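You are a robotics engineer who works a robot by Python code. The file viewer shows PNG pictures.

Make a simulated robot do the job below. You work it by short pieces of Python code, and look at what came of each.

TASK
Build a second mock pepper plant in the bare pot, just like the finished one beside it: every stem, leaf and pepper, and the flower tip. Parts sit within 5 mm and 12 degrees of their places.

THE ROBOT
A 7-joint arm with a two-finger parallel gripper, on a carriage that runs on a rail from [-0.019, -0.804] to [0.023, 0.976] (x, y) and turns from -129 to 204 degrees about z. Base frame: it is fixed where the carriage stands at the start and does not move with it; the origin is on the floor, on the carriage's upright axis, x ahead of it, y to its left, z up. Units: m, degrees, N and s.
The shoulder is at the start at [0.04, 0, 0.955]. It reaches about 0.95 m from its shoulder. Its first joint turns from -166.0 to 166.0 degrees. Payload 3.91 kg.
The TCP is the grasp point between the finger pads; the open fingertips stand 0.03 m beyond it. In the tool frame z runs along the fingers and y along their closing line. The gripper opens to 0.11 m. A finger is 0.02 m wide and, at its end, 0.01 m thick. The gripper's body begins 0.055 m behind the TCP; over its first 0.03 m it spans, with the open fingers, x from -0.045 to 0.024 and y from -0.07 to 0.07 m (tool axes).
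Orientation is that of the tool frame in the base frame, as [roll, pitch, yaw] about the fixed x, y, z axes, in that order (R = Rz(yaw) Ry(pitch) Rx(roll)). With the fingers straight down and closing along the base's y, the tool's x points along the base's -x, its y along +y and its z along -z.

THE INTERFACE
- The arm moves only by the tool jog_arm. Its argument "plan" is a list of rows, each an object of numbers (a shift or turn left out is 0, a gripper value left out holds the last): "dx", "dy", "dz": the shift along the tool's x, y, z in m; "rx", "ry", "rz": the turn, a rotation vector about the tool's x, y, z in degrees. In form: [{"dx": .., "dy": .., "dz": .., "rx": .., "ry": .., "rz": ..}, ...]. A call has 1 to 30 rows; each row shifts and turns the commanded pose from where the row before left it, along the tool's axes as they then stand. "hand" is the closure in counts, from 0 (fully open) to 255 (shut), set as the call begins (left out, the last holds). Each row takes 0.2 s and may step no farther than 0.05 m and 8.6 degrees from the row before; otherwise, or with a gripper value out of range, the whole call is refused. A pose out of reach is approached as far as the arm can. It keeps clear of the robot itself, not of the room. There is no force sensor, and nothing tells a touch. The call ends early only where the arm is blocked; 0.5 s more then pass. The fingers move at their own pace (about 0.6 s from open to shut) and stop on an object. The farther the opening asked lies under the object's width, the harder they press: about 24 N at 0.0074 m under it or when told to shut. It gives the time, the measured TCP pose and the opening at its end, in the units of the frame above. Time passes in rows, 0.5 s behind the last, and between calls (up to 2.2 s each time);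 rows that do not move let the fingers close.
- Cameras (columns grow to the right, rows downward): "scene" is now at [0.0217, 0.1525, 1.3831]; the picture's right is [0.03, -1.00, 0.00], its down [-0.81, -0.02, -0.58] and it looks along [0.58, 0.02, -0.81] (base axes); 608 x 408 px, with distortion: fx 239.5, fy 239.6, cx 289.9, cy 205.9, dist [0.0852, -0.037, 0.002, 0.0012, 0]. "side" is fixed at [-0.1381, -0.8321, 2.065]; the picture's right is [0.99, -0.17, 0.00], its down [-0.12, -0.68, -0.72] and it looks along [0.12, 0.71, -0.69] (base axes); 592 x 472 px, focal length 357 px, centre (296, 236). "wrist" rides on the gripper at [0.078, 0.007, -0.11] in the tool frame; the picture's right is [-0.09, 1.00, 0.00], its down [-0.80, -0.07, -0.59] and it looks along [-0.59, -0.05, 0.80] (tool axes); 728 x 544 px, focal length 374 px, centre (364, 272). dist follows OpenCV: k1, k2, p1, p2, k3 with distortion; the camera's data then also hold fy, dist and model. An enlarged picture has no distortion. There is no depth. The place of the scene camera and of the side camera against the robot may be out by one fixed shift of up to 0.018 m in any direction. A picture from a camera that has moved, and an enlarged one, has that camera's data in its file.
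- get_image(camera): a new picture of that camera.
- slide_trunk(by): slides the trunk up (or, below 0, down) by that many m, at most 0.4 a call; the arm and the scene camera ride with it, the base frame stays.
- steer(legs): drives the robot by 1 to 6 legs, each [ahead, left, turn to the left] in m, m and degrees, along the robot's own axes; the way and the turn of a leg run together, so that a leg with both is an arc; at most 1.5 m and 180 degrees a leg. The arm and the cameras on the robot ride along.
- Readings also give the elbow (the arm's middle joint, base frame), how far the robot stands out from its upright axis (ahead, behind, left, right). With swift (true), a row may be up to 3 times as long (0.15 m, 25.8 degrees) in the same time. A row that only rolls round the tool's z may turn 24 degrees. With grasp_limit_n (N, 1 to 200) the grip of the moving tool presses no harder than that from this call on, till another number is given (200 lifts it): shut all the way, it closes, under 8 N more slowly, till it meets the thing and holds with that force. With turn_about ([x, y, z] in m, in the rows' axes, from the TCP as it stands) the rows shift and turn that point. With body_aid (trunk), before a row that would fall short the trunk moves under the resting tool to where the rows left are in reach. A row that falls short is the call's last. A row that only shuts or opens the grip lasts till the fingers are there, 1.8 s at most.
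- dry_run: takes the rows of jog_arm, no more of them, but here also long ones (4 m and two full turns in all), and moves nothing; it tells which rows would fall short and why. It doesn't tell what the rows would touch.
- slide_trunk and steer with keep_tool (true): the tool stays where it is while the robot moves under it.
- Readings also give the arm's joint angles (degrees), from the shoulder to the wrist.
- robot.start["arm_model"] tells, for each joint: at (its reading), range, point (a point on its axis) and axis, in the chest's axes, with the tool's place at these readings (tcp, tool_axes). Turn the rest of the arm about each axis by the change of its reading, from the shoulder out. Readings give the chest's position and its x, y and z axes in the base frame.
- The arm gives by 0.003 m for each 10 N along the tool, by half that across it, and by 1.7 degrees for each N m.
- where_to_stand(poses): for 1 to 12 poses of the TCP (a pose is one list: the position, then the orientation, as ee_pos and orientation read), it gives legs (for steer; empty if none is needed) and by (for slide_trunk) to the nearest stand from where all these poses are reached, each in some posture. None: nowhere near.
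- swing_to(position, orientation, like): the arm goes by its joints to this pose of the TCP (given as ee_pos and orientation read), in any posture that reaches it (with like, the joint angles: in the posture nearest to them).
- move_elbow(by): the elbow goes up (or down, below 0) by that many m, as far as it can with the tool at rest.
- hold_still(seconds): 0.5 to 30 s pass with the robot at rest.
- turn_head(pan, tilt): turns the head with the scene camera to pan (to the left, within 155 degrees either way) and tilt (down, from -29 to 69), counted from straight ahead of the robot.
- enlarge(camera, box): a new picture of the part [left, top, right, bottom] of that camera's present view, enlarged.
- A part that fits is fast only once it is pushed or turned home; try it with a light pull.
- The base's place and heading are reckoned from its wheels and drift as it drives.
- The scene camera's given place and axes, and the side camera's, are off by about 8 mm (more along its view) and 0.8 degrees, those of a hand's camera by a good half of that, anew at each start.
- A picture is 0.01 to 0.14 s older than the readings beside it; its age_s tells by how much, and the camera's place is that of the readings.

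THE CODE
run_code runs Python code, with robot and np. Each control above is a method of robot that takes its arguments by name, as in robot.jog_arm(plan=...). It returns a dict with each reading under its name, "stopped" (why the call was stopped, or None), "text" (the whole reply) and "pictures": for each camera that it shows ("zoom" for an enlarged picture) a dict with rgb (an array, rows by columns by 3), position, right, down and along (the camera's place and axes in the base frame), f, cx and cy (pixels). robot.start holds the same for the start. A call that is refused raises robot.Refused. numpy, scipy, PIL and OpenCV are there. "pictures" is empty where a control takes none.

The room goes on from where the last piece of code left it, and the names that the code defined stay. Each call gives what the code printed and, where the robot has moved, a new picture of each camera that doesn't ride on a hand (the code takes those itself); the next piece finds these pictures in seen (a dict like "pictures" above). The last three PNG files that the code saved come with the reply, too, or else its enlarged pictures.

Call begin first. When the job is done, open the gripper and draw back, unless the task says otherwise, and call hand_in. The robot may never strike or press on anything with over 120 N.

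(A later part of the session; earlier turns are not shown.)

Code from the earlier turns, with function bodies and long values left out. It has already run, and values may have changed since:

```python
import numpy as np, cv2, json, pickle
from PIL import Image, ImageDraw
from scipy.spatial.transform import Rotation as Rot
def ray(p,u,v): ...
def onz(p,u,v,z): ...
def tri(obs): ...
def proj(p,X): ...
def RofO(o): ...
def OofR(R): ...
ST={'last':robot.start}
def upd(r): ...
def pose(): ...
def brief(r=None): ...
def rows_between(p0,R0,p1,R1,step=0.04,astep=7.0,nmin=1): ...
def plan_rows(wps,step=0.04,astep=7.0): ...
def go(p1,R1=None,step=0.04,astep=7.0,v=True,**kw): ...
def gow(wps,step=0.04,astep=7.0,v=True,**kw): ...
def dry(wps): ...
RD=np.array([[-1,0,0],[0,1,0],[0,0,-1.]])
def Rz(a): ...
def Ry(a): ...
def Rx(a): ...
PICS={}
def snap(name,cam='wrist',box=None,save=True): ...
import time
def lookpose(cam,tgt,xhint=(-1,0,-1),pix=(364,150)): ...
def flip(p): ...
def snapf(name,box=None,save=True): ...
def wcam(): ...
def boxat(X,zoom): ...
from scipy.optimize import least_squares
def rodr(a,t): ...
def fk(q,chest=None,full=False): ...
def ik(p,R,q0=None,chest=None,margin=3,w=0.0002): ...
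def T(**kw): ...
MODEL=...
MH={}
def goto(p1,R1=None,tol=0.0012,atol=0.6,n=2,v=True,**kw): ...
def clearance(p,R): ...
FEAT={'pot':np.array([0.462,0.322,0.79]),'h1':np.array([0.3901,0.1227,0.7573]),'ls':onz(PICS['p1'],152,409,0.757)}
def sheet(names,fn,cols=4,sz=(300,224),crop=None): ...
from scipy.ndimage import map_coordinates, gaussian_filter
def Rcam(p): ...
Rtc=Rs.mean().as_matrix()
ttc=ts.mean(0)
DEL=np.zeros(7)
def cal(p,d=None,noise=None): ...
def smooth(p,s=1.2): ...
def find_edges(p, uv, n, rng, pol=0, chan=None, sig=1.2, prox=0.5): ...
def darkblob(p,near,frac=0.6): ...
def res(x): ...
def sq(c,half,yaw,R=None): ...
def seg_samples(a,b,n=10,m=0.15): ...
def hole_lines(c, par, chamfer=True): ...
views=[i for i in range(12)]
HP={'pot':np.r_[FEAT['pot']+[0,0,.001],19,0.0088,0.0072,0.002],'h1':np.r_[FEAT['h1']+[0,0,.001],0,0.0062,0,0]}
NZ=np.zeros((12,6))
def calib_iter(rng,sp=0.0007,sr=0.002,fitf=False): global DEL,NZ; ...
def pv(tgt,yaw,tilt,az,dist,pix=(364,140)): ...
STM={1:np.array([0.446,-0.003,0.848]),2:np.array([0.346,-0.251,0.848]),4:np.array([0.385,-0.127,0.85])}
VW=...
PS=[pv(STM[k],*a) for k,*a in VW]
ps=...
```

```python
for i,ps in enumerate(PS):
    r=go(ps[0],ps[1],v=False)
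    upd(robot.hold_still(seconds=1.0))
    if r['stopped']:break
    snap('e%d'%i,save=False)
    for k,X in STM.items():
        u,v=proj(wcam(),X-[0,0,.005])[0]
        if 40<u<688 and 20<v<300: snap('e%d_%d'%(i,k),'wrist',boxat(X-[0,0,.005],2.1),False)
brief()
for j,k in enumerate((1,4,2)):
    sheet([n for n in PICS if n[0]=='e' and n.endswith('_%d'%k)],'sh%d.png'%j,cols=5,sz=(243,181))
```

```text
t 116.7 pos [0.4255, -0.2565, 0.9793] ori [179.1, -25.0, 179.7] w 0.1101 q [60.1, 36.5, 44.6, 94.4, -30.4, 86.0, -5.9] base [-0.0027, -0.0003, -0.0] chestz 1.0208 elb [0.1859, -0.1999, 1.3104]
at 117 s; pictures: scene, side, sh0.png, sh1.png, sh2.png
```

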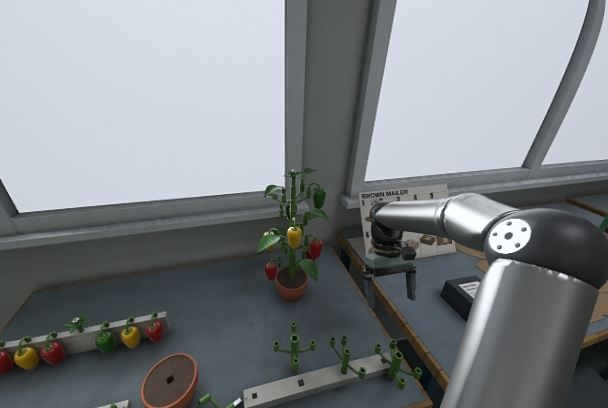

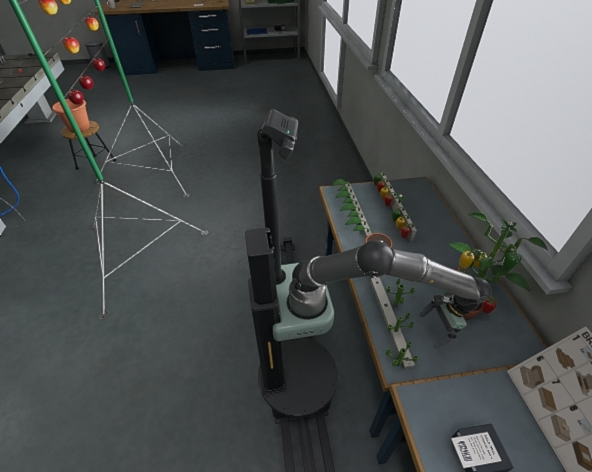

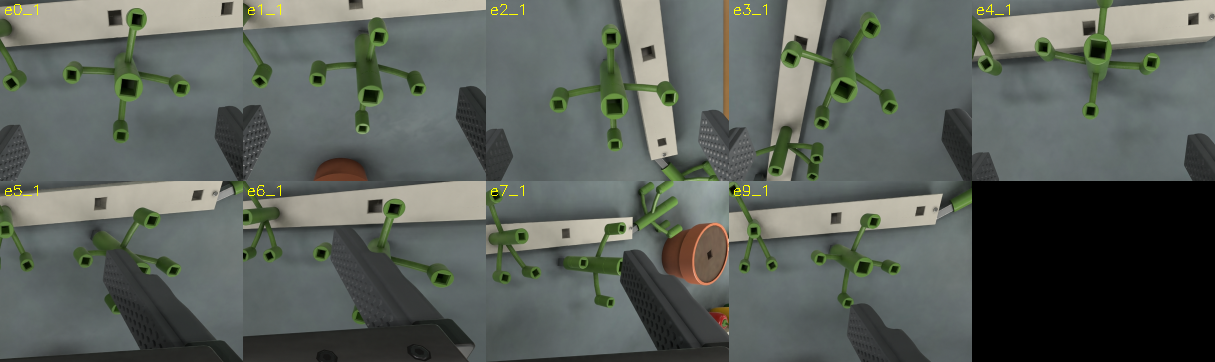

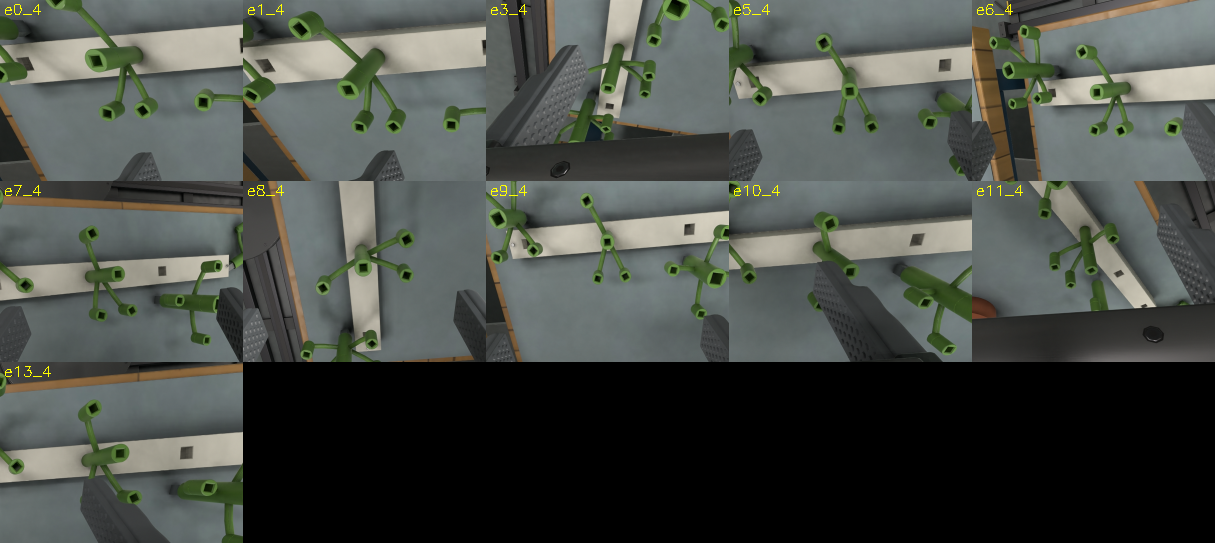

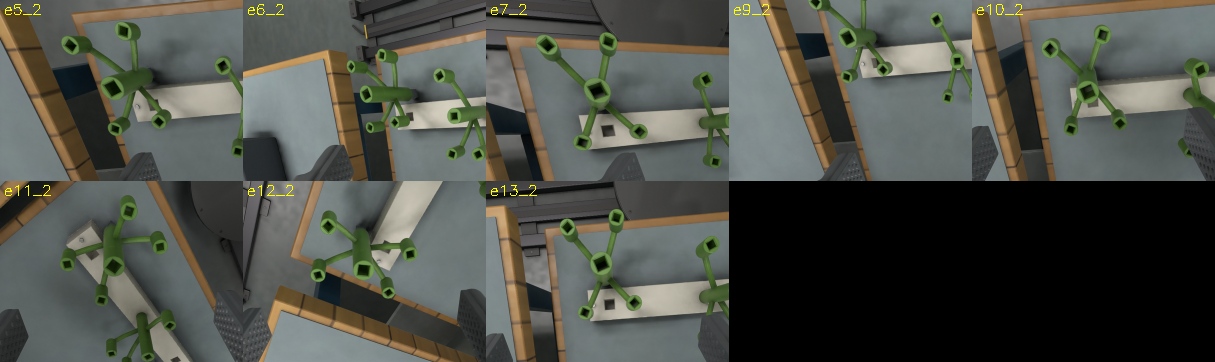

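```python
DEL=np.r_[0.002,0.002,0.001,0.006,-0.007,0.008,0]
def TS(*obs):
    return tri([(cal(PICS[n]),(u%243)*728/243,(v%181)*544/181) for n,u,v in obs])
init={1:[[('e0_1',129,87),('e1_1',371,96),('e4_1',1098,49)],[('e0_1',136,19),('e1_1',379,37)],[('e0_1',72,75),('e1_1',317,79),('e4_1',1043,47)],[('e0_1',181,88),('e1_1',418,89),('e4_1',1152,62)],[('e0_1',120,134),('e1_1',362,128),('e4_1',1090,111)]],
4:[[('e5_4',850,91),('e0_4',95,59),('e1_4',347,90),('e7_4',118,273)],[('e5_4',824,42),('e1_4',301,25),('e7_4',92,233)],[('e5_4',839,128),('e0_4',108,113),('e7_4',101,315)],[('e5_4',872,126),('e0_4',143,110),('e7_4',133,310)]],
2:[[('e10_2',1088,93),('e13_2',601,264),('e5_2',113,88)],[('e10_2',1050,48),('e13_2',567,227),('e5_2',69,45)],[('e10_2',1103,34),('e13_2',617,216),('e5_2',127,31)],[('e10_2',1071,129),('e13_2',584,312),('e5_2',115,129)],[('e10_2',1120,123),('e13_2',635,303),('e5_2',159,121)]]}
SK={}
for k,L in init.items():
    for j,o in enumerate(L):
        X,e_=TS(*o)
        if j==0:c0=X
        d=X-c0;az=np.degrees(np.arctan2(d[1],d[0]))
        print(k,j,X,e_.max().round(4),'az %.1f r %.4f dz %.4f'%(az%360,np.hypot(*d[:2]),d[2]))
        SK[k,j]=np.r_[X,az,0.0047,0.0035,0.0015]
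c=cal(PICS['d0_z'])
for uvs in ([(331,43),(503,64),(475,245),(307,224)],):
    Q=np.array([onz(c,*uv,SK[1,0][2]) for uv in uvs]);print(Q,np.linalg.norm(np.diff(Q,axis=0),axis=1),np.degrees(np.arctan2(*(Q[1]-Q[0])[1::-1])))
c=cal(PICS['d0_1'])
Q=np.array([onz(c,*uv,SK[1,2][2]) for uv in [(140,158),(182,162),(180,205),(139,201)]]);print(np.linalg.norm(np.diff(Q,axis=0),axis=1),np.degrees(np.arctan2(*(Q[1]-Q[0])[1::-1])))
c=cal(PICS['a4'])
for uvs,z in (([(159,238),(194,220),(212,259),(177,277)],SK[2,0][2]),([(566,318),(595,317),(596,347),(567,348)],SK[4,0][2])):
    Q=np.array([onz(c,*uv,z) for uv in uvs]);print(np.linalg.norm(np.diff(Q,axis=0),axis=1),np.degrees(np.arctan2(*(Q[1]-Q[0])[1::-1])))
```

```text
1 0 [0.4392 0.0048 0.8651] 0.0001 az 0.0 r 0.0000 dz 0.0000
1 1 [0.389  0.0157 0.8545] 0.0003 az 167.8 r 0.0513 dz -0.0106
1 2 [ 0.4276 -0.0454  0.8437] 0.0004 az 257.1 r 0.0516 dz -0.0215
1 3 [0.4506 0.0542 0.844 ] 0.0005 az 76.9 r 0.0507 dz -0.0211
1 4 [ 0.4887 -0.0077  0.8507] 0.0007 az 345.8 r 0.0511 dz -0.0144
4 0 [ 0.3851 -0.1277  0.8422] 0.0016 az 0.0 r 0.0000 dz 0.0000
4 1 [ 0.3386 -0.1472  0.825 ] 0.002 az 202.7 r 0.0504 dz -0.0172
4 2 [ 0.433  -0.1462  0.8197] 0.0012 az 338.9 r 0.0513 dz -0.0224
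4 3 [ 0.4318 -0.1068  0.8296] 0.0006 az 24.1 r 0.0511 dz -0.0126
2 0 [ 0.3486 -0.2555  0.8371] 0.0015 az 0.0 r 0.0000 dz 0.0000
2 1 [ 0.3075 -0.2863  0.8265] 0.0017 az 216.8 r 0.0514 dz -0.0106
2 2 [ 0.3007 -0.2349  0.8148] 0.0003 az 156.7 r 0.0522 dz -0.0223
2 3 [ 0.3925 -0.2796  0.8165] 0.0013 az 331.2 r 0.0501 dz -0.0206
2 4 [ 0.3884 -0.2248  0.8238] 0.002 az 37.7 r 0.0502 dz -0.0132
[[ 0.4303 -0.0011  0.8651]
 [ 0.4335  0.0136  0.8651]
 [ 0.4485  0.0101  0.8651]
 [ 0.4451 -0.0048  0.8651]] [0.015  0.0154 0.0153] 77.61925637405986
[0.0097 0.0094 0.0097] 79.07512177402255
[0.0141 0.0132 0.0144] 108.81190528949048
[0.0099 0.0103 0.01  ] 86.65504803093081
at 117 s; pictures: none, as the robot has not moved
```

```python
SK[1,0][3:]=[77.5,0.0076,0.0062,0.0015];SK[2,0][3:]=[19,0.007,0.0056,0.0015];SK[4,0][3:]=[-3,0.005,0.0037,0.0015]
SK['pot',0]=HP['pot'].copy()
SQ=np.array([[1,1],[-1,1],[-1,-1],[1,-1.]])
def sock_polys(c,par,Rs=None):
    a=np.radians(par[3]);R2=np.array([[np.cos(a),np.sin(a),0],[-np.sin(a),np.cos(a),0]]);up=np.array([0,0,1.])
    if Rs is not None: R2=R2@Rs.T;up=Rs[:,2]
    B=SQ@R2
    uv=proj(c,np.vstack([par[:3]+B*par[4],par[:3]+B*par[5]-up*par[6]]));return uv[:4],uv[4:]
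def edge_n(Pg):
    d=np.roll(Pg,-1,0)-Pg;n=np.stack([d[:,1],-d[:,0]],1);n/=np.linalg.norm(n,axis=1)[:,None]
    return n*np.sign(((Pg-Pg.mean(0))*n).sum(1))[:,None]
def sock_lines(c,par,Rs=None):
    O,I=sock_polys(c,par,Rs);nO,nI=edge_n(O),edge_n(I)
    gap=-(((I+np.roll(I,-1,0))/2-O)*nO).sum(1)
    return O,I,nO,nI,gap
def sock_score(p,c,par,rng,Rs=None):
    # coarse 2-D search for the dark square; returns shift and contrast
    O,I,nO,nI,gap=sock_lines(c,par,Rs);g=smooth(p,1.2).mean(-1);h,w=g.shape
    if O.min()<4 or O[:,0].max()>w-4 or O[:,1].max()>h-4: return np.zeros(2),0
    sz=np.linalg.norm(O[0]-O[2])/1.41;e=max(1.5,sz*0.05);Pi=[];Po=[]
    for i in range(4):
        a,b,n=(I[i],I[(i+1)%4],nI[i]) if gap[i]>0 else (O[i],O[(i+1)%4],nO[i])
        s=seg_samples(a,b,6,.15);Pi.append(s-e*n);Po.append(s+e*n)
    Pi=np.array(Pi);Po=np.array(Po);t=np.arange(-rng,rng+.1,1.0);D=np.stack(np.meshgrid(t,t),-1).reshape(-1,1,1,2)
    f=lambda Pq:np.log(5+map_coordinates(g,[(Pq+D)[...,1]-.5,(Pq+D)[...,0]-.5],order=1,mode='nearest'))
    sc=(f(Po)-f(Pi)).mean(2);tot=sc.mean(1)+sc.min(1);i=tot.argmax()
    return D[i,0,0],sc[i].min()
def sock_edges(p,c,par,rng,Rs=None,thr=0.25):
    sh,con=sock_score(p,c,par,rng,Rs)
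    if con<thr: return []
    O,I,nO,nI,gap=sock_lines(c,par,Rs);out=[];sz=np.linalg.norm(O[0]-O[2])/1.41
    for i in range(4):
        if gap[i]>2.5: L=[(1,I,nI)]
        elif gap[i]<0.3: L=[(0,O,nO)]
        else: continue
        for w,Pg,n in L:
            uv=seg_samples(Pg[i],Pg[(i+1)%4],5,.25)+sh
            e,st=find_edges(p,uv,np.tile(n[i],(5,1)),max(3,sz*0.07),1)
            if (st>1.5).sum()>=3: out.append((w,i,e[st>1.5]))
            if w==1 and gap[i]>4:
                uv=seg_samples(O[i],O[(i+1)%4],5,.25)+(e-uv+sh).mean(0)
                e,st=find_edges(p,uv,np.tile(nO[i],(5,1)),min(gap[i]*0.55,6),1)
                if (st>1.5).sum()>=3: out.append((0,i,e[st>1.5]))
    return out
def sock_res(c,par,ed,Rs=None):
    O,I,nO,nI,gap=sock_lines(c,par,Rs)
    return np.array([((e-(I if w else O)[i])@(nI if w else nO)[i]).mean() for w,i,e in ed])
VIEWS=['c%d'%i for i in range(12)]+['e%d'%i for i in range(14)]+['d0']
NZ={v:np.zeros(6) for v in VIEWS}
from scipy.sparse import lil_matrix
def BA(rng,sp=0.0007,sr=0.0015,fitf=0):
    global DEL
    keys=list(SK);E=[]
    for vi,v in enumerate(VIEWS):
        for n in PICS:
            if n.startswith(v+'_'):
                for ki,k in enumerate(keys):
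                    if (k[0]=='pot')!=n.endswith('pot') or n.endswith(('h1','ls')): continue
                    ed=sock_edges(PICS[n],cal(PICS[n],DEL,NZ[v]),SK[k],int(rng*PICS[n]['f']/785))
                    if len(ed)>=3:E.append((vi,ki,n,ed))
    nk=len(keys);o1=7;o2=o1+4*nk;o3=o2+3*5
    grp=lambda k:{(1,0):0,(2,0):1,(4,0):2,('pot',0):3}.get(k,4)
    G=np.zeros((5,3))
    for k in keys:G[grp(k)]=SK[k][4:]
    x0=np.r_[DEL,np.array([SK[k][:4] for k in keys]).ravel(),G.ravel(),np.array([NZ[v] for v in VIEWS]).ravel()]
    sc=np.full(len(x0),0.001);sc[o1+3:o2:4]=1
    def blk(x,vi,ki,n,ed):
        g=grp(keys[ki]);d=np.r_[x[:6],x[6]*fitf]
        return sock_res(cal(PICS[n],d,x[o3+6*vi:o3+6*vi+6]),np.r_[x[o1+4*ki:o1+4*ki+4],x[o2+3*g:o2+3*g+3]],ed)/0.35
    x=x0.copy();pw=np.zeros(len(x));pm=np.zeros(len(x));pw[:3]=1/0.004;pw[3:6]=1/0.008;pw[6]=1/0.01;pw[o3:]=np.tile([1/sp]*3+[1/sr]*3,len(VIEWS));pw[o2+2:o3:3]=1/0.001;pm[o2+2:o3:3]=0.0015
    for it in range(6):
        H=np.diag((pw*sc)**2)+1e-9*np.eye(len(x));g_=(pw**2*(x-pm))*sc;rs=[]
        for vi,ki,n,ed in E:
            g=grp(keys[ki]);idx=np.r_[0:7,o1+4*ki:o1+4*ki+4,o2+3*g:o2+3*g+3,o3+6*vi:o3+6*vi+6]
            r0=blk(x,vi,ki,n,ed);J=[]
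            for j in idx:
                y=x.copy();y[j]+=sc[j]*0.01;J.append((blk(y,vi,ki,n,ed)-r0)/0.01)
            J=np.array(J).T;w=1/(1+(r0/(2 if it>1 else 20))**2);rs.append(r0)
            H[np.ix_(idx,idx)]+=J.T@(w[:,None]*J);g_[idx]+=J.T@(w*r0)
        x=x-np.linalg.solve(H,g_)*sc
    sd=np.sqrt(np.diag(np.linalg.inv(H)))*sc
    DEL=np.r_[x[:6],x[6]*fitf]
    for ki,k in enumerate(keys):SK[k]=np.r_[x[o1+4*ki:o1+4*ki+4],x[o2+3*grp(k):o2+3*grp(k)+3]]
    for vi,v in enumerate(VIEWS):NZ[v]=x[o3+6*vi:o3+6*vi+6]
    print(len(E),'DEL',DEL,'sd',sd[:7],'res px',np.median(abs(np.concatenate(rs)))*.35,'noise',np.array(list(NZ.values())).std(0)*1000)
t0=time.time()
for rng in (16,8,5):BA(rng)
print(time.time()-t0)
for k,v in SK.items():
    d=v[:3]-SK[k[0],0][:3];print(k,v*[1e3,1e3,1e3,1,1e3,1e3,1e3],'az %.1f r %.2f dz %.2f'%(np.degrees(np.arctan2(d[1],d[0]))%360,np.hypot(*d[:2])*1e3,d[2]*1e3))
```

```text
182 DEL [ 0.0026 -0.0015  0.0057 -0.0005 -0.0029  0.0059  0.    ] sd [0.0003 0.0004 0.0007 0.0008 0.001  0.0012 0.01  ] res px 0.0917389817305687 noise [0.6024 0.2809 0.3989 0.4907 0.6462 0.8813]
127 DEL [ 0.0027 -0.0009  0.0054 -0.0007 -0.0029  0.0058  0.    ] sd [0.0004 0.0006 0.0008 0.0011 0.0011 0.0013 0.01  ] res px 0.0977785896589357 noise [0.3185 0.1805 0.3591 0.354  0.4031 0.7796]
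107 DEL [ 0.0028 -0.0011  0.0054 -0.0011 -0.003   0.0057  0.    ] sd [0.0004 0.0006 0.0008 0.0011 0.0011 0.0013 0.01  ] res px 0.08922058430017794 noise [0.3222 0.1836 0.3671 0.3891 0.3808 0.7945]
53.93524098396301
(1, 0) [439.7982   5.8243 865.09    76.1284   7.5064   6.4766   0.9802] az 0.0 r 0.00 dz 0.00
(1, 1) [390.9711  17.0489 853.2401 169.3267   4.6797   3.7      1.1831] az 167.1 r 50.10 dz -11.85
(1, 2) [ 428.5941  -43.0231  845.2742 -106.0751    4.6797    3.7       1.1831] az 257.1 r 50.12 dz -19.82
(1, 3) [451.0722  54.684  845.1481  83.1444   4.6797   3.7      1.1831] az 77.0 r 50.14 dz -19.94
(1, 4) [488.7252  -5.3869 853.2233 -11.0825   4.6797   3.7      1.1831] az 347.1 r 50.19 dz -11.87
(4, 0) [ 387.66   -124.8466  840.2984  -95.6907    0.0601    0.0359    1.5   ] az 0.0 r 0.00 dz 0.00
(4, 1) [ 341.7453 -144.9435  828.301  -149.3946    4.6797    3.7       1.1831] az 203.6 r 50.12 dz -12.00
(4, 2) [ 434.3326 -142.996   820.3179  -18.9521    4.6797    3.7       1.1831] az 338.8 r 50.08 dz -19.98
(4, 3) [ 433.5674 -104.688   828.3413   22.4328    4.6797    3.7       1.1831] az 23.7 r 50.14 dz -11.96
(2, 0) [ 349.4635 -253.7271  835.5102  -77.0525   -0.5404   -0.4859    1.5   ] az 0.0 r 0.00 dz 0.00
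(2, 1) [ 309.715  -284.0902  823.3845 -136.2861    4.6797    3.7       1.1831] az 217.4 r 50.02 dz -12.13
(2, 2) [ 303.303  -234.4192  815.4205  157.6964    4.6797    3.7       1.1831] az 157.3 r 50.04 dz -20.09
(2, 3) [ 393.8428 -276.9253  815.4564  -27.7998    4.6797    3.7       1.1831] az 332.4 r 50.08 dz -20.05
(2, 4) [ 389.3671 -223.2798  823.3975   30.8952    4.6797    3.7       1.1831] az 37.3 r 50.19 dz -12.11
('pot', 0) [464.5085 327.6847 793.704  104.0716   1.0637   0.8843   1.5   ] az 0.0 r 0.00 dz 0.00
at 117 s; pictures: none, as the robot has not moved
```

```python
def sock_res(c,par,ed,Rs=None):
    O,I,nO,nI,gap=sock_lines(c,par,Rs);out=[]
    for w,i,e in ed:
        r=(e-(I if w else O)[i])@(nI if w else nO)[i];out+=[r[:2].mean(),r[-2:].mean()]
    return np.array(out)
for k in SK:
    if k[1]>0:
        d=SK[k][:3]-SK[k[0],0][:3];SK[k][3]=np.degrees(np.arctan2(d[1],d[0]))
SK[1,0][3]=77;SK[2,0][3:]=[19,0.007,0.006,0.001];SK[4,0][3:]=[-3,0.005,0.004,0.001];SK['pot',0]=np.r_[0.466,0.328,0.792,20,0.009,0.0075,0.0015]
SK[2,0][:3]=np.mean([SK[2,1][:3],SK[2,4][:3]],0)+[0,0,.012];SK[4,0][:3]=np.mean([SK[4,1][:3],SK[4,3][:3]],0)+[0,0,.012]
for rng in (10,8,6):BA(rng)
for k,v in SK.items():
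    d=v[:3]-SK[k[0],0][:3];print(k,v*[1e3,1e3,1e3,1,1e3,1e3,1e3],'az %.1f r %.2f dz %.2f'%(np.degrees(np.arctan2(d[1],d[0]))%360,np.hypot(*d[:2])*1e3,d[2]*1e3))
# compare ee reading with the refined pose
A=[]
for v in VIEWS:
    p=PICS[v];R=Rcam(p)@Rtc.T;t=p['position']-R@ttc
    A.append(np.r_[NZ[v][:3],p['ee'][0]-t,NZ[v][3:],Rot.from_matrix(p['ee'][1]@R.T).as_rotvec()])
A=np.array(A)*1000;print(A.std(0));print([np.corrcoef(A[:,i],A[:,i+3])[0,1].round(2) for i in(0,1,2,6,7,8)])
```

```text
140 DEL [ 0.0028 -0.0013  0.0057 -0.0001 -0.0029  0.0052  0.    ] sd [0.0003 0.0004 0.0007 0.0008 0.001  0.0011 0.01  ] res px 0.09073050460286526 noise [0.5112 0.3053 0.4545 0.6183 0.6734 0.9006]
139 DEL [ 0.0027 -0.0014  0.0057 -0.0003 -0.0029  0.0056  0.    ] sd [0.0003 0.0004 0.0007 0.0008 0.001  0.0011 0.01  ] res px 0.08583661893744615 noise [0.5544 0.3329 0.478  0.5973 0.661  0.9055]
141 DEL [ 0.0027 -0.0014  0.0057 -0.0002 -0.0029  0.0055  0.    ] sd [0.0003 0.0004 0.0007 0.0008 0.001  0.0011 0.01  ] res px 0.0916419772261148 noise [0.5532 0.3327 0.4621 0.6065 0.6641 0.9006]
(1, 0) [439.5185   5.8384 864.4958  77.0813   7.517    6.4816   0.9739] az 0.0 r 0.00 dz 0.00
(1, 1) [390.6341  17.042  852.6487 166.8096   4.6824   3.6884   1.1661] az 167.1 r 50.15 dz -11.85
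(1, 2) [ 428.2978  -43.0366  844.6953 -103.0484    4.6824    3.6884    1.1661] az 257.1 r 50.15 dz -19.80
(1, 3) [450.7629  54.7192 844.5464  76.846    4.6824   3.6884   1.1661] az 77.0 r 50.16 dz -19.95
(1, 4) [488.4295  -5.3747 852.6118 -12.9528   4.6824   3.6884   1.1661] az 347.1 r 50.18 dz -11.88
(4, 0) [ 387.3601 -124.8379  839.7878   -1.2347    4.6829    3.6941    1.1291] az 0.0 r 0.00 dz 0.00
(4, 1) [ 341.4563 -144.9749  827.8609 -156.3333    4.6824    3.6884    1.1661] az 203.7 r 50.13 dz -11.93
(4, 2) [ 434.0161 -143.0393  819.7856  -21.3858    4.6824    3.6884    1.1661] az 338.7 r 50.08 dz -20.00
(4, 3) [ 433.2729 -104.7059  827.7075   23.8928    4.6824    3.6884    1.1661] az 23.7 r 50.13 dz -12.08
(2, 0) [ 349.229  -253.7334  834.9669   17.209     6.6766    5.7035    1.2715] az 0.0 r 0.00 dz 0.00
(2, 1) [ 309.4331 -284.1419  822.8778 -142.5026    4.6824    3.6884    1.1661] az 217.4 r 50.08 dz -12.09
(2, 2) [ 303.0263 -234.4642  814.9331  157.6054    4.6824    3.6884    1.1661] az 157.4 r 50.06 dz -20.03
(2, 3) [ 393.5954 -276.9381  814.9103  -27.9543    4.6824    3.6884    1.1661] az 332.4 r 50.07 dz -20.06
(2, 4) [ 389.0621 -223.3008  822.905    36.9098    4.6824    3.6884    1.1661] az 37.4 r 50.13 dz -12.06
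('pot', 0) [464.2975 327.5423 794.5902  22.4873   8.7296   7.2024   1.4621] az 0.0 r 0.00 dz 0.00
[0.5532 0.3327 0.4621 0.9152 0.6297 0.8544 0.6065 0.6641 0.9006 1.6923 1.1449 1.2879]
[np.float64(0.84), np.float64(0.39), np.float64(0.55), np.float64(0.37), np.float64(0.35), np.float64(0.59)]
at 117 s; pictures: none, as the robot has not moved
```

```python
def toolpose(p):
    R=Rcam(p)@Rtc.T;t=np.array(p['position'])-R@ttc
    pe,Re=p['ee']
    if np.linalg.norm(pe-t)>0.005: return t,R
    rv=Rot.from_matrix(Re@R.T).as_rotvec()
    return (t+pe)/2,Rot.from_rotvec(rv*0.4).as_matrix()@R
RTC=Rtc@Rot.from_rotvec(DEL[3:6]).as_matrix();TTC=ttc+Rtc@DEL[:3];print(TTC)
def camat(t,R,p=None):
    Rc=R@RTC
    if p is not None and p.get('flip'): Rc=Rc@np.diag([-1,-1,1.])
    p=p or dict(f=373.7,cx=364.,cy=272.)
    return dict(position=t+R@TTC,right=Rc[:,0],down=Rc[:,1],along=Rc[:,2],f=p['f'],cx=p['cx'],cy=p['cy'])
def C(n):
    p=PICS[n] if isinstance(n,str) else n
    return p if p['cam']!='wrist' else camat(*toolpose(p),p)
def CT_(n): # camera in the tool frame
    return camat(np.zeros(3),np.eye(3),PICS[n] if isinstance(n,str) else n)
def wcam(): return camat(*pose())
def T(**kw): return tri([(C(k),*v) for k,v in kw.items()])
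fl,e_=T(m1a=(344,75),m2a=(361,96),m3a=(358,170),m4a=(333,89));print('flower',fl,e_)
bs,e_=T(m2b=(395,484),m4b=(374,498));print('base',bs,e_)
MP=fl[:2]
for k,(h,t) in MODEL.items():
    H,e1=T(**h);Tp,e2=T(**t);d=H[:2]-MP;d2=Tp-H;d3=Tp[:2]-MP;MH[k]=(H,Tp)
    print('%-9s az %6.1f r %.4f z %.4f | tip az %6.1f part az %6.1f len %.4f dz %.4f | err %.1f %.1f'%(k,np.degrees(np.arctan2(d[1],d[0]))%360,np.hypot(*d),H[2],np.degrees(np.arctan2(d3[1],d3[0]))%360,np.degrees(np.arctan2(d2[1],d2[0]))%360,np.hypot(*d2[:2]),d2[2],e1.max()*1e3,e2.max()*1e3))
```

```text
[ 0.0753  0.0097 -0.1043]
flower [ 0.7173 -0.0651  1.2365] [0.0008 0.0012 0.0011 0.0009]
base [ 0.7171 -0.0643  0.7916] [0.0015 0.0015]
4 leafA   az  128.1 r 0.0488 z 1.1937 | tip az  127.9 part az  127.8 len 0.0844 dz 0.0026 | err 1.9 1.6
4 green   az  264.3 r 0.0499 z 1.1815 | tip az  263.0 part az  261.2 len 0.0362 dz -0.0137 | err 1.0 2.0
4 leafB   az  307.5 r 0.0509 z 1.1939 | tip az  307.7 part az  307.8 len 0.0832 dz 0.0031 | err 1.3 1.4
3 yellow  az  168.8 r 0.0479 z 1.0898 | tip az  167.4 part az  165.6 len 0.0373 dz -0.0134 | err 1.5 1.1
3 leafA   az  219.5 r 0.0491 z 1.1030 | tip az  218.4 part az  217.8 len 0.0843 dz 0.0031 | err 0.6 1.2
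3 leafB   az   36.0 r 0.0510 z 1.1032 | tip az   38.2 part az   39.6 len 0.0820 dz 0.0036 | err 0.8 1.0
3 green   az  346.2 r 0.0531 z 1.0899 | tip az  350.0 part az  356.1 len 0.0327 dz -0.0847 | err 0.7 2.1
2 leafA   az  124.1 r 0.0482 z 1.0131 | tip az  122.8 part az  122.3 len 0.1142 dz 0.0002 | err 0.6 0.5
2 yellow  az   59.7 r 0.0503 z 0.9992 | tip az   61.4 part az   63.8 len 0.0354 dz -0.0146 | err 0.2 1.2
2 red     az  236.9 r 0.0511 z 1.0028 | tip az  237.6 part az  238.7 len 0.0356 dz -0.0152 | err 0.2 1.0
2 leafB   az  303.1 r 0.0507 z 1.0134 | tip az  302.7 part az  302.5 len 0.1119 dz 0.0002 | err 1.2 0.5
1 redA    az  103.6 r 0.0492 z 0.9108 | tip az  102.7 part az  101.4 len 0.0372 dz -0.0137 | err 0.5 1.8
1 leafA   az  193.6 r 0.0499 z 0.9236 | tip az  192.9 part az  192.6 len 0.1122 dz -0.0011 | err 1.1 0.8
1 redB    az  282.3 r 0.0506 z 0.9114 | tip az  282.2 part az  281.9 len 0.0363 dz -0.0138 | err 0.5 0.4
1 leafB   az   13.2 r 0.0511 z 0.9195 | tip az   12.2 part az   11.8 len 0.1139 dz 0.0018 | err 0.7 0.2
at 117 s; pictures: none, as the robot has not moved
```

```python
go((0.42,-0.05,1.0),RD,v=False)
def hand(c,n=3,**kw):
    r=upd(robot.jog_arm(plan=[{}]*n,hand=int(c),**kw));return r['gripper_width']
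def draw(n,polys,fn=None,c=None,col=(255,0,0),im=None,closed=True):
    p=PICS[n];c=c or C(n);im=p['rgb'].copy() if im is None else im
    for Q in polys:
        uv=proj(c,np.array(Q))-.5
        if len(uv)==1: cv2.circle(im,tuple((uv[0]*16).round().astype(int).tolist()),32,col,1,cv2.LINE_AA,4)
        else: cv2.polylines(im,[(uv*16).round().astype(np.int32)],closed,col,1,cv2.LINE_AA,4)
    if fn: Image.fromarray(im).save(fn)
    return im
def fingers(w,zt=0.03,hx=0.01): return [np.array([[hx,s*w/2,zt],[-hx,s*w/2,zt],[-hx,s*w/2,-0.03],[hx,s*w/2,-0.03]]) for s in(-1,1)]
for cnt in (128,200,228):
    w=hand(cnt);print(cnt,w,upd(robot.hold_still(seconds=0.5))['gripper_width'])
    snap('f%d'%cnt,'wrist',[243,150,485,331],False)
    draw('f%d'%cnt,fingers(w),'f%d.png'%cnt,CT_('f%d'%cnt))
```

```text
128 0.0546 0.0546
200 0.0238 0.0238
228 0.0119 0.0119
at 123 s; pictures: scene, side, f128.png, f200.png, f228.png
```

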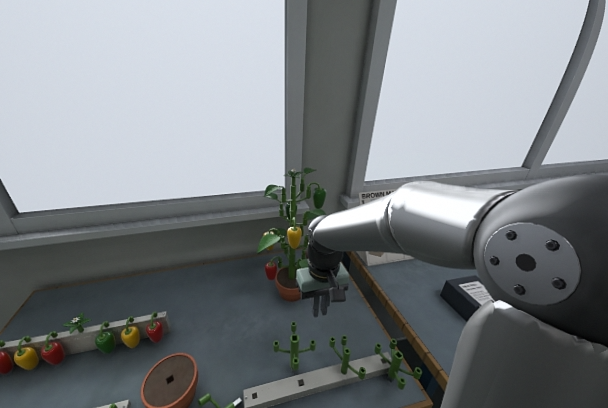

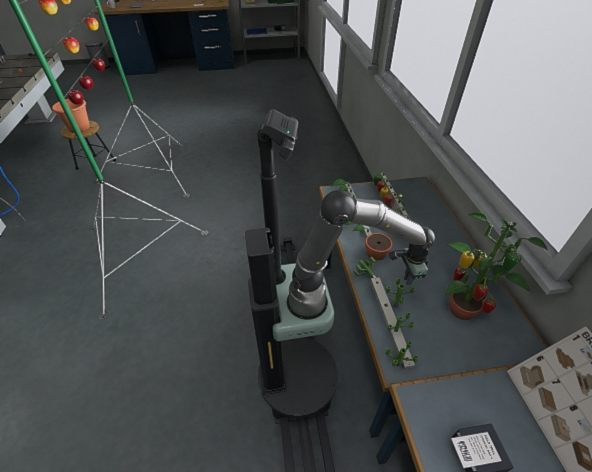

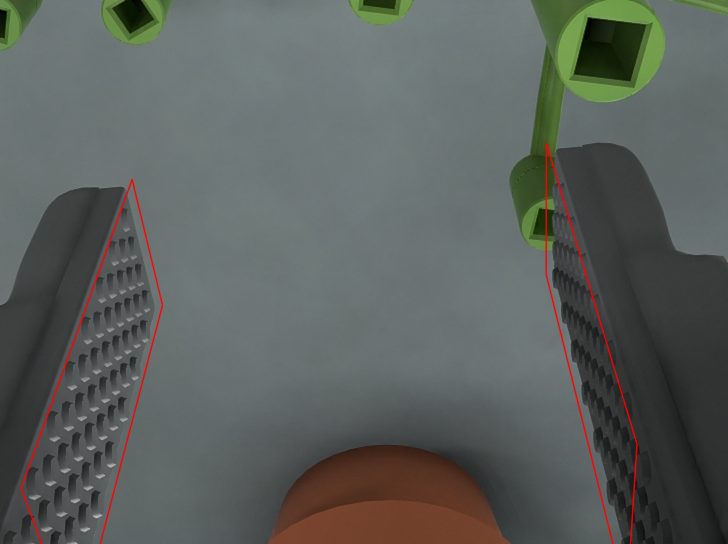

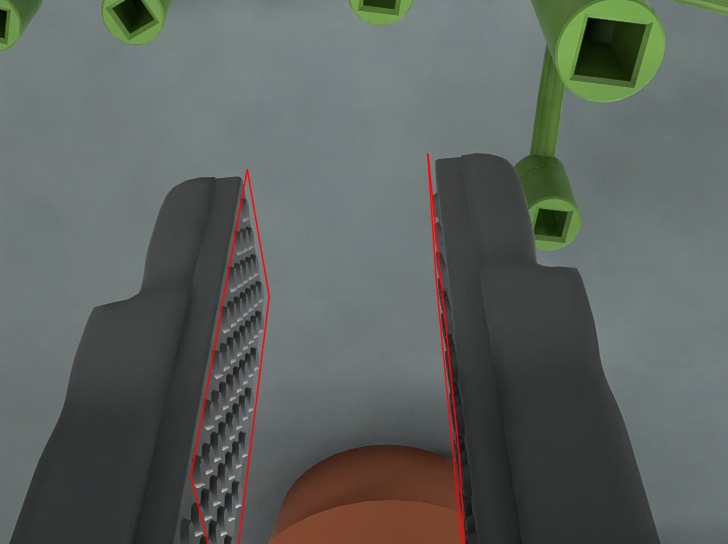

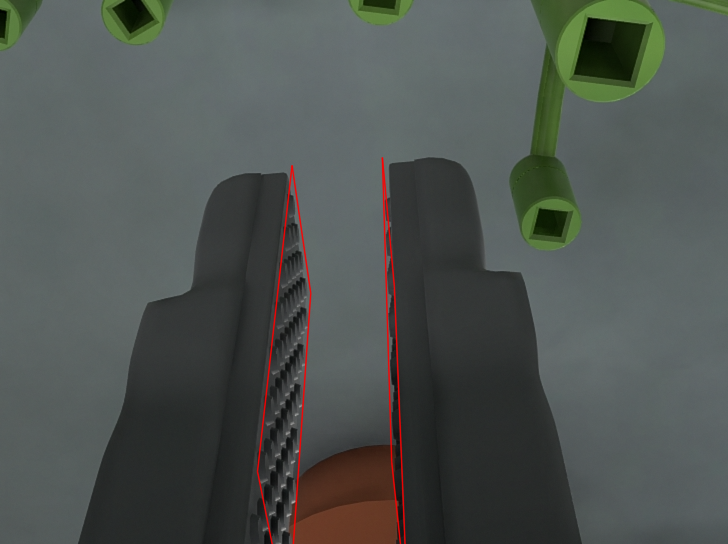

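```python
SMALL=[0.00468,0.00369,0.00115]
SG={1:dict(top=[0.0075,0.00648,0.001],cups=[(90,-.012),(180,-.020),(270,-.012),(0,-.020)]),
    2:dict(top=[0.00668,0.0057,0.0012],cups=[(20,-.012),(140,-.020),(200,-.012),(315,-.020)]),
    4:dict(top=SMALL,cups=[(25,-.012),(205,-.012),(340,-.020)])}
def stem_socks(k,X,R):
    out=[np.r_[X,0,SG[k]['top']]]
    for az,dz in SG[k]['cups']:
        out.append(np.r_[X+R@np.array([0.05*np.cos(np.radians(az)),0.05*np.sin(np.radians(az)),dz]),az,SMALL])
    return out
def fit_rigid(names,sockfn,X,R,cams=None,rngs=(0.003,0.0012),tilt_sd=0.01,pos_sd=0.005,skip=(),v=True):
    # rigid fit of a set of sockets; X,R first guess
    X0,R0=np.array(X,float),R.copy();cams=cams or [C(n) for n in names];x=np.zeros(6)
    def un(x): return X0+x[:3],Rot.from_rotvec(x[3:]).as_matrix()@R0
    for rng in rngs:
        X,R=un(x);E=[]
        for n,c in zip(names,cams):
            for j,s in enumerate(sockfn(X,R)):
                if j in skip: continue
                ed=sock_edges(PICS[n],c,s,max(3,int(rng*c['f']/((s[:3]-c['position'])@c['along']))),R)
                if len(ed)>=3:E.append((c,j,ed))
        if not E: print('nothing found');return None
        def res(x):
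            X,R=un(x);S=sockfn(X,R)
            return np.r_[np.concatenate([sock_res(c,S[j],ed,R)/0.35 for c,j,ed in E]),x[:3]/pos_sd,x[3:5]/tilt_sd,x[5]/0.1]
        s=least_squares(res,x,x_scale=[.001]*3+[.01]*3,loss='soft_l1',f_scale=2);x=s.x
    X,R=un(x);sd=np.sqrt(np.diag(np.linalg.inv(s.jac.T@s.jac)))
    if v: print('fit',[j for c,j,ed in E],'X',X*1000,'rpy',OofR(R).round(2),'res %.2f/%.1f'%(np.median(abs(s.fun[:-6]))*.35,abs(s.fun[:-6]).max()*.35),'sd',(sd[:3]*1000).round(2))
    return X,R
hand(0)
X1,R1=SK[1,0][:3].copy(),Rz(SK[1,0][3])
def truepose(n,k,Xw,Rw):
    # the tool's pose in the world, from a stem whose place is known
    t,R=toolpose(PICS[n]);X,Rs=fit_rigid([n],lambda X,R:stem_socks(k,X,R),Xw,Rw,v=False)
    dR=Rw@Rs.T;return Xw+dR@(t-X),dR@R
goto((0.445,0.0,0.96),RD)
prev=None
for i,st in enumerate([{},dict(dz=0.01),dict(dz=0.01),dict(dx=0.001),dict(dx=0.001),dict(dx=-0.001),dict(dy=0.001),dict(dy=-0.0005),dict(dy=-0.0005),dict(dz=0.005),dict(dz=0.005),dict(dz=-0.005),dict(rz=2),dict(rz=-2)]):
    upd(robot.jog_arm(plan=[st]));a_=pose()[0];upd(robot.hold_still(seconds=0.7))
    snap('t','wrist',boxat(X1-[0,0,.01],1.8),False);t,R=truepose('t',1,X1,R1)
    print(st,'true',(t*1000).round(2),OofR(R@RD.T).round(2),'| read',pose()[0]*1000,'cam',((PICS['t']['position']-Rcam(PICS['t'])@Rtc.T@ttc)*1000).round(1),'first',a_*1000)
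```

```text
t 127.9 pos [0.4484, -0.0001, 0.9601] ori [-179.8, -0.2, -179.8] w 0.1096 q [48.1, 20.2, 56.0, 120.5, -22.1, 50.2, 20.5] base [-0.0027, -0.0003, -0.0] chestz 1.0207 elb [0.1645, -0.093, 1.3715]  
{} true [448.3    0.51 959.23] [-0.03  0.17  0.37] | read [448.4  -0.2 960.1] cam [448.4  -0.1 959.4] first [448.4  -0.1 960.1]
{'dz': 0.01} true [448.18   0.47 949.04] [-0.12  0.22  0.35] | read [449.    0.9 949.2] cam [447.6   0.5 950.4] first [449.1   1.  949.2]
{'dz': 0.01} true [447.82   0.72 938.75] [-0.09  0.18  0.35] | read [447.8   0.5 939.6] cam [447.    0.8 938.8] first [447.9   0.5 939.5]
{'dx': 0.001} true [447.86   0.73 938.74] [-0.1   0.19  0.35] | read [447.8   0.5 939.6] cam [447.    0.7 938.8] first [447.8   0.5 939.6]
{'dx': 0.001} true [446.91   1.01 938.76] [-0.12  0.2   0.34] | read [447.3  -0.  939.4] cam [445.3   0.8 939.3] first [447.2   0.1 939.4]
{'dx': -0.001} true [448.1    1.71 938.78] [-0.11  0.2   0.35] | read [446.7   1.8 939.9] cam [448.3   1.1 939.1] first [446.8   1.8 939.8]
{'dy': 0.001} true [447.72   2.5  939.41] [-0.11  0.2   0.34] | read [447.4   2.2 940.2] cam [449.    2.3 939.1] first [447.3   2.1 940.1]
{'dy': -0.0005} true [447.73   2.5  939.43] [-0.11  0.21  0.33] | read [447.4   2.2 940.2] cam [449.    2.3 939.1] first [447.4   2.2 940.2]
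{'dy': -0.0005} true [447.45   1.56 939.35] [-0.11  0.19  0.35] | read [446.6   0.6 940.4] cam [446.7   1.9 938.9] first [446.6   0.6 940.4]
{'dz': 0.005} true [447.45   1.53 934.4 ] [-0.1   0.2   0.35] | read [445.6   0.6 934.9] cam [447.4   1.1 934.4] first [445.8   0.3 934.6]
{'dz': 0.005} true [447.4    1.6  929.44] [-0.14  0.19  0.32] | read [447.3   0.9 929.7] cam [447.9   1.1 930.1] first [447.4   1.2 929.4]
{'dz': -0.005} true [448.09   2.18 935.05] [-0.15  0.19  0.32] | read [447.9   1.5 936.3] cam [447.5   1.4 935. ] first [447.9   1.3 936.4]
{'rz': 2} true [447.88   2.18 935.02] [-0.23 -0.29 -1.64] | read [447.9   2.1 935.3] cam [446.9   1.9 936.1] first [447.9   2.4 935.4]
{'rz': -2} true [447.9    2.15 934.07] [-0.22 -0.33  0.05] | read [447.3   2.6 935.4] cam [446.2   1.7 934.7] first [447.4   2.4 935.3]
at 144 s; pictures: scene, side, 271_zoom.png, 274_zoom.png, 277_zoom.png
```

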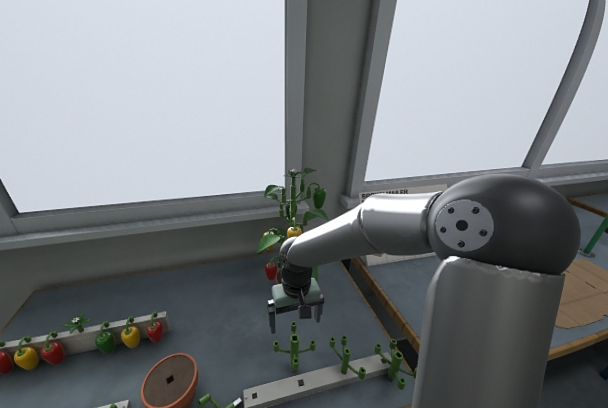

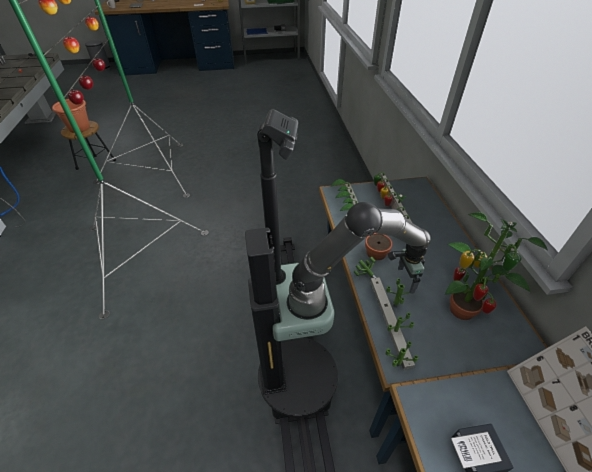

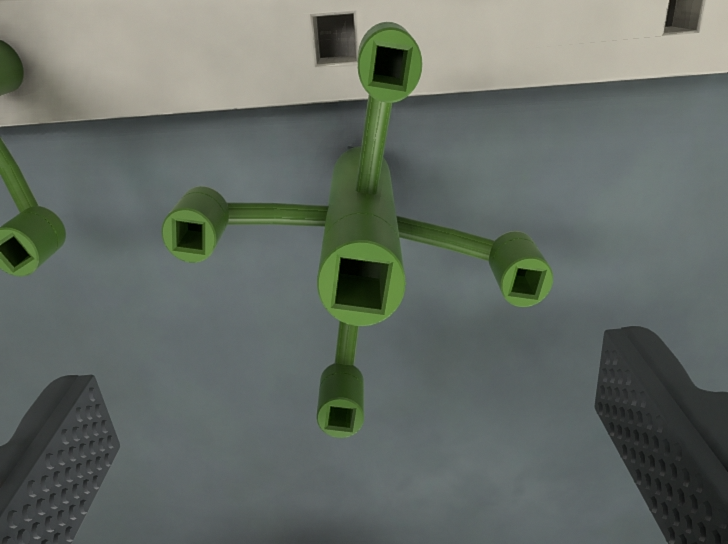

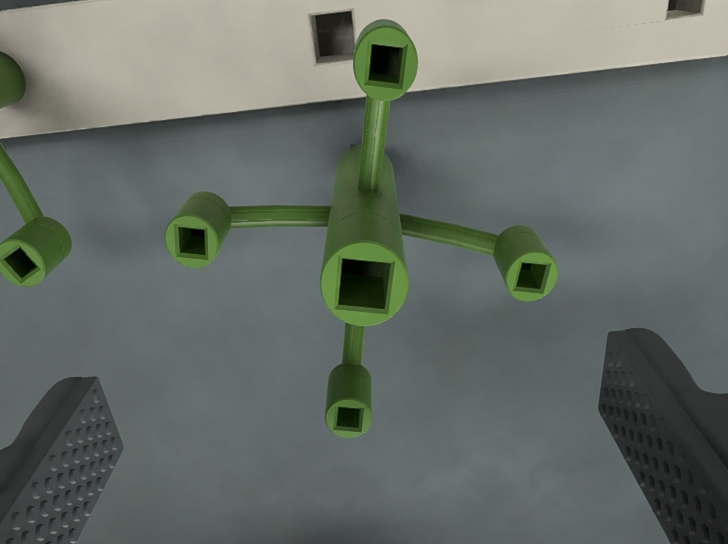

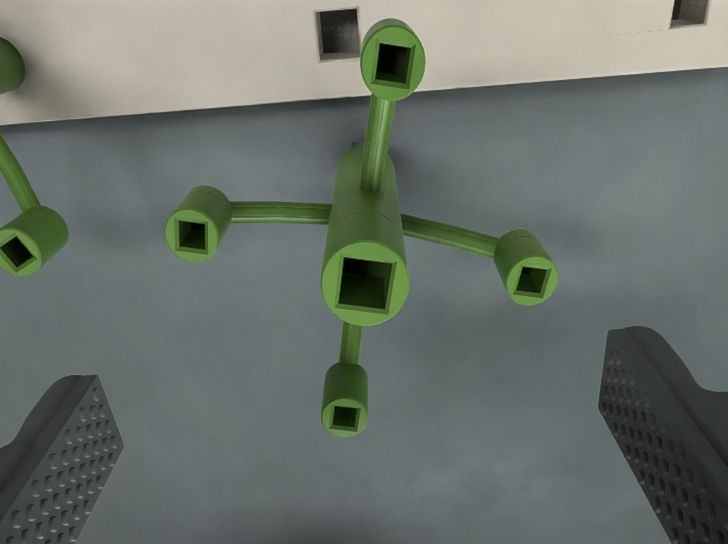

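```python
def hop(dx=0,dy=0,dz=0,rx=0,ry=0,rz=0,up=0.008,about=None):
    kw={} if about is None else dict(turn_about=[float(a) for a in about])
    pl=[dict(dx=float(dx),dy=float(dy),dz=-up,rx=float(rx),ry=float(ry),rz=float(rz)),{},dict(dz=(up+float(dz))/2),dict(dz=(up+float(dz))/2)]
    r=upd(robot.jog_arm(plan=pl,**kw))
    if r['stopped']: print('STOP',r['stopped'])
    return upd(robot.hold_still(seconds=0.5))
for st in [{},{},dict(dx=0.0005),dict(dx=0.0005),dict(dx=-0.001),dict(dy=0.0005),dict(dy=-0.001),dict(dy=0.0005),{}]:
    hop(**st)
    snap('t','wrist',boxat(X1-[0,0,.01],1.8),False);t,R=truepose('t',1,X1,R1)
    print(st,'true',(t*1000).round(2),OofR(R@RD.T).round(2))
for i in range(3):
    upd(robot.jog_arm(plan=[dict(dz=0.003)]));upd(robot.hold_still(seconds=0.5))
    snap('t','wrist',boxat(X1-[0,0,.01],1.8),False);t,R=truepose('t',1,X1,R1)
    print('down true',(t*1000).round(2),OofR(R@RD.T).round(2))
Image.fromarray(np.zeros((8,8,3),np.uint8)).save('none.png')
```

```text
{} true [447.86   2.11 933.51] [-0.22 -0.31  0.06]
{} true [446.94   2.29 934.42] [-0.27 -0.32  0.03]
{'dx': 0.0005} true [446.34   1.9  933.41] [-0.22 -0.28  0.05]
{'dx': 0.0005} true [447.77   1.5  934.59] [-0.25 -0.33  0.03]
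{'dx': -0.001} true [447.45   0.64 934.73] [-0.24 -0.3   0.04]
{'dy': 0.0005} true [446.95   2.02 935.22] [-0.31 -0.3   0.02]
{'dy': -0.001} true [447.56   0.9  933.68] [-0.24 -0.31  0.04]
{'dy': 0.0005} true [447.27   2.25 934.94] [-0.27 -0.3   0.05]
{} true [447.09   1.57 934.34] [-0.27 -0.33  0.03]
down true [447.13   1.54 931.85] [-0.26 -0.29  0.04]
down true [446.21   1.78 928.92] [-0.26 -0.24  0.05]
down true [447.11   1.53 925.83] [-0.28 -0.32  0.02]
at 162 s; pictures: scene, side, none.png
```

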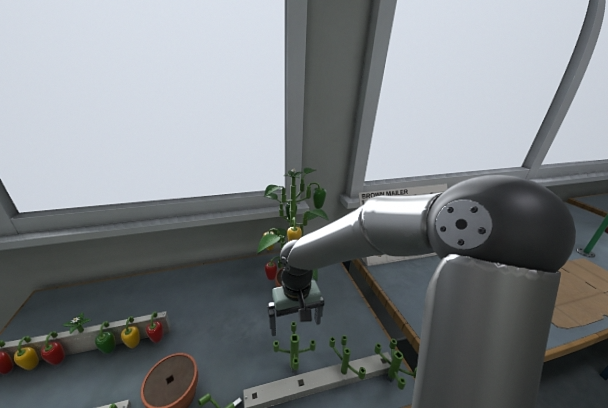

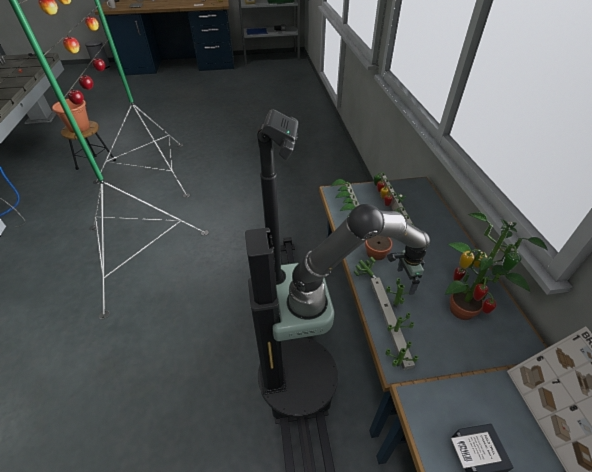

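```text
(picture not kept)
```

```python
def tp():
    snap('t','wrist',boxat(X1-[0,0,.01],1.8),False);t,R=truepose('t',1,X1,R1);return (t*1000).round(2),OofR(R@RD.T).round(2)
for by in (0.012,-0.003,-0.003,-0.003,-0.001,-0.001,0.01):
    t0=ST['last']['clock'];upd(robot.slide_trunk(by=by));print(by,*tp(),ST['last']['clock']-t0)
for st in [dict(dx=0.0003)]*5+[dict(dy=0.0003)]*5:
    upd(robot.jog_arm(plan=[st]));upd(robot.hold_still(seconds=0.5));print(st,*tp())
Image.fromarray(np.zeros((8,8,3),np.uint8)).save('none.png')
```

```text
0.012 [446.85   1.71 937.69] [-0.23 -0.31  0.06] 0.8000000000000114
-0.003 [447.01   1.66 934.74] [-0.27 -0.31  0.01] 0.5999999999999943
-0.003 [447.02   1.57 931.69] [-0.28 -0.27  0.03] 0.8000000000000114
-0.003 [446.98   1.57 928.55] [-0.24 -0.32  0.06] 0.5999999999999943
-0.001 [447.1    1.5  927.57] [-0.24 -0.32  0.03] 0.5999999999999943
-0.001 [447.1    1.58 926.52] [-0.25 -0.3   0.03] 0.5
0.01 [446.97   1.5  936.2 ] [-0.24 -0.26  0.05] 0.6999999999999886
{'dx': 0.0003} [447.19   1.41 936.52] [-0.25 -0.28  0.04]
{'dx': 0.0003} [447.18   1.42 936.48] [-0.24 -0.28  0.05]
{'dx': 0.0003} [447.37   2.39 936.48] [-0.26 -0.33  0.05]
{'dx': 0.0003} [447.13   1.38 936.46] [-0.26 -0.3   0.02]
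{'dx': 0.0003} [446.18   1.7  936.51] [-0.3  -0.27  0.04]
{'dy': 0.0003} [446.17   1.66 936.52] [-0.26 -0.29  0.05]
{'dy': 0.0003} [446.12   1.66 936.54] [-0.26 -0.32  0.05]
{'dy': 0.0003} [445.5    2.79 936.49] [-0.2  -0.25  0.04]
{'dy': 0.0003} [445.5    2.8  936.45] [-0.23 -0.27  0.04]
{'dy': 0.0003} [445.73   3.83 936.45] [-0.26 -0.3   0.03]
at 175 s; pictures: scene, side, none.png
```

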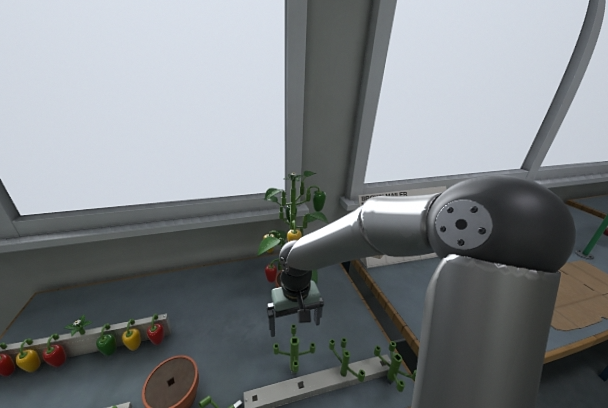

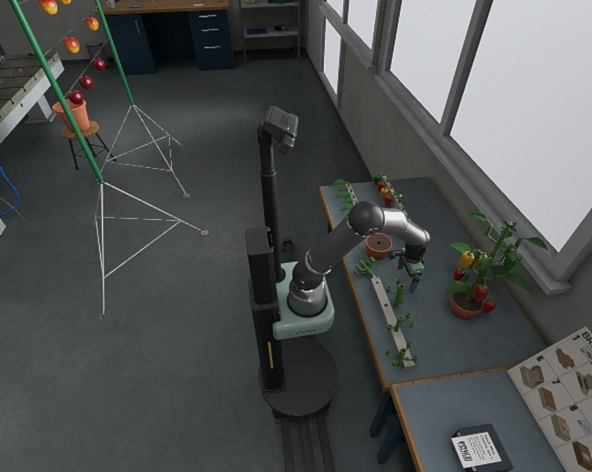

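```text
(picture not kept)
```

```python
pickle.dump(dict(DEL=DEL,Rtc=Rtc,ttc=ttc,SK=SK,MH=MH),open('cal.pkl','wb'))
print(T(a1=(217,102),a2=(470,123),s1=(26,232)),T(a1=(165,150),a2=(381,176),p1b=(453,315)))
LS=np.array([0.375,0.2,0.755])
go((0.42,0.1,1.0),RD,v=False)
for i,a_ in enumerate([(0,12,180,.25,(364,170)),(-55,35,125,.27,(364,170)),(-90,40,100,.29,(364,170)),(-30,35,160,.27,(364,170))]):
    ps=pv(LS,*a_);print(ps[0],clearance(*ps),ik(*ps))
    if clearance(*ps)<0.835: continue
    go(*ps,v=False);upd(robot.hold_still(seconds=1))
    snap('l%d'%i,'wrist',boxat(LS,2.2),i<3)
brief()
```

```text
(array([0.353 , 0.2528, 0.7629]), array([0.0046, 0.0011, 0.0055])) (array([0.4027, 0.1625, 0.7364]), array([0.0001, 0.0004, 0.0004]))
[0.3824 0.1967 0.8786] 0.8468142884138592 (array([ 13.0073,  33.0735,  47.9169, 122.6922, -25.619 ,  43.9276,  51.6136]), np.float64(1.901186096812432e-05))
[0.3419 0.2415 0.8881] 0.8567888592941674 (array([-17.5553,  23.0255,  32.4041, 128.8104, -42.1437,  40.865 , 137.3811]), np.float64(5.743613632041563e-05))
[0.3509 0.2754 0.8973] 0.8577322818133905 (array([-37.9926,  25.7764,  15.2777, 119.3227, -34.3274,  49.9834, 168.9962]), np.float64(2.0825746412406886e-05))
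[0.3206 0.2089 0.8873] 0.84839728412308 (array([-19.9766,  13.0599,  24.0256, 142.9595, -51.8066,  19.6326, 121.8664]), np.float64(4.578608224150841e-05))
t 187.6 pos [0.3225, 0.2074, 0.8875] ori [170.8, 13.5, 148.5] w 0.1096 q [-21.1, 13.0, 22.4, 142.8, -51.6, 19.3, 121.1] base [-0.0027, -0.0003, -0.0] chestz 1.0307 elb [0.148, 0.0574, 1.3906]
at 188 s; pictures: scene, side, l0.png, l1.png, l2.png
```

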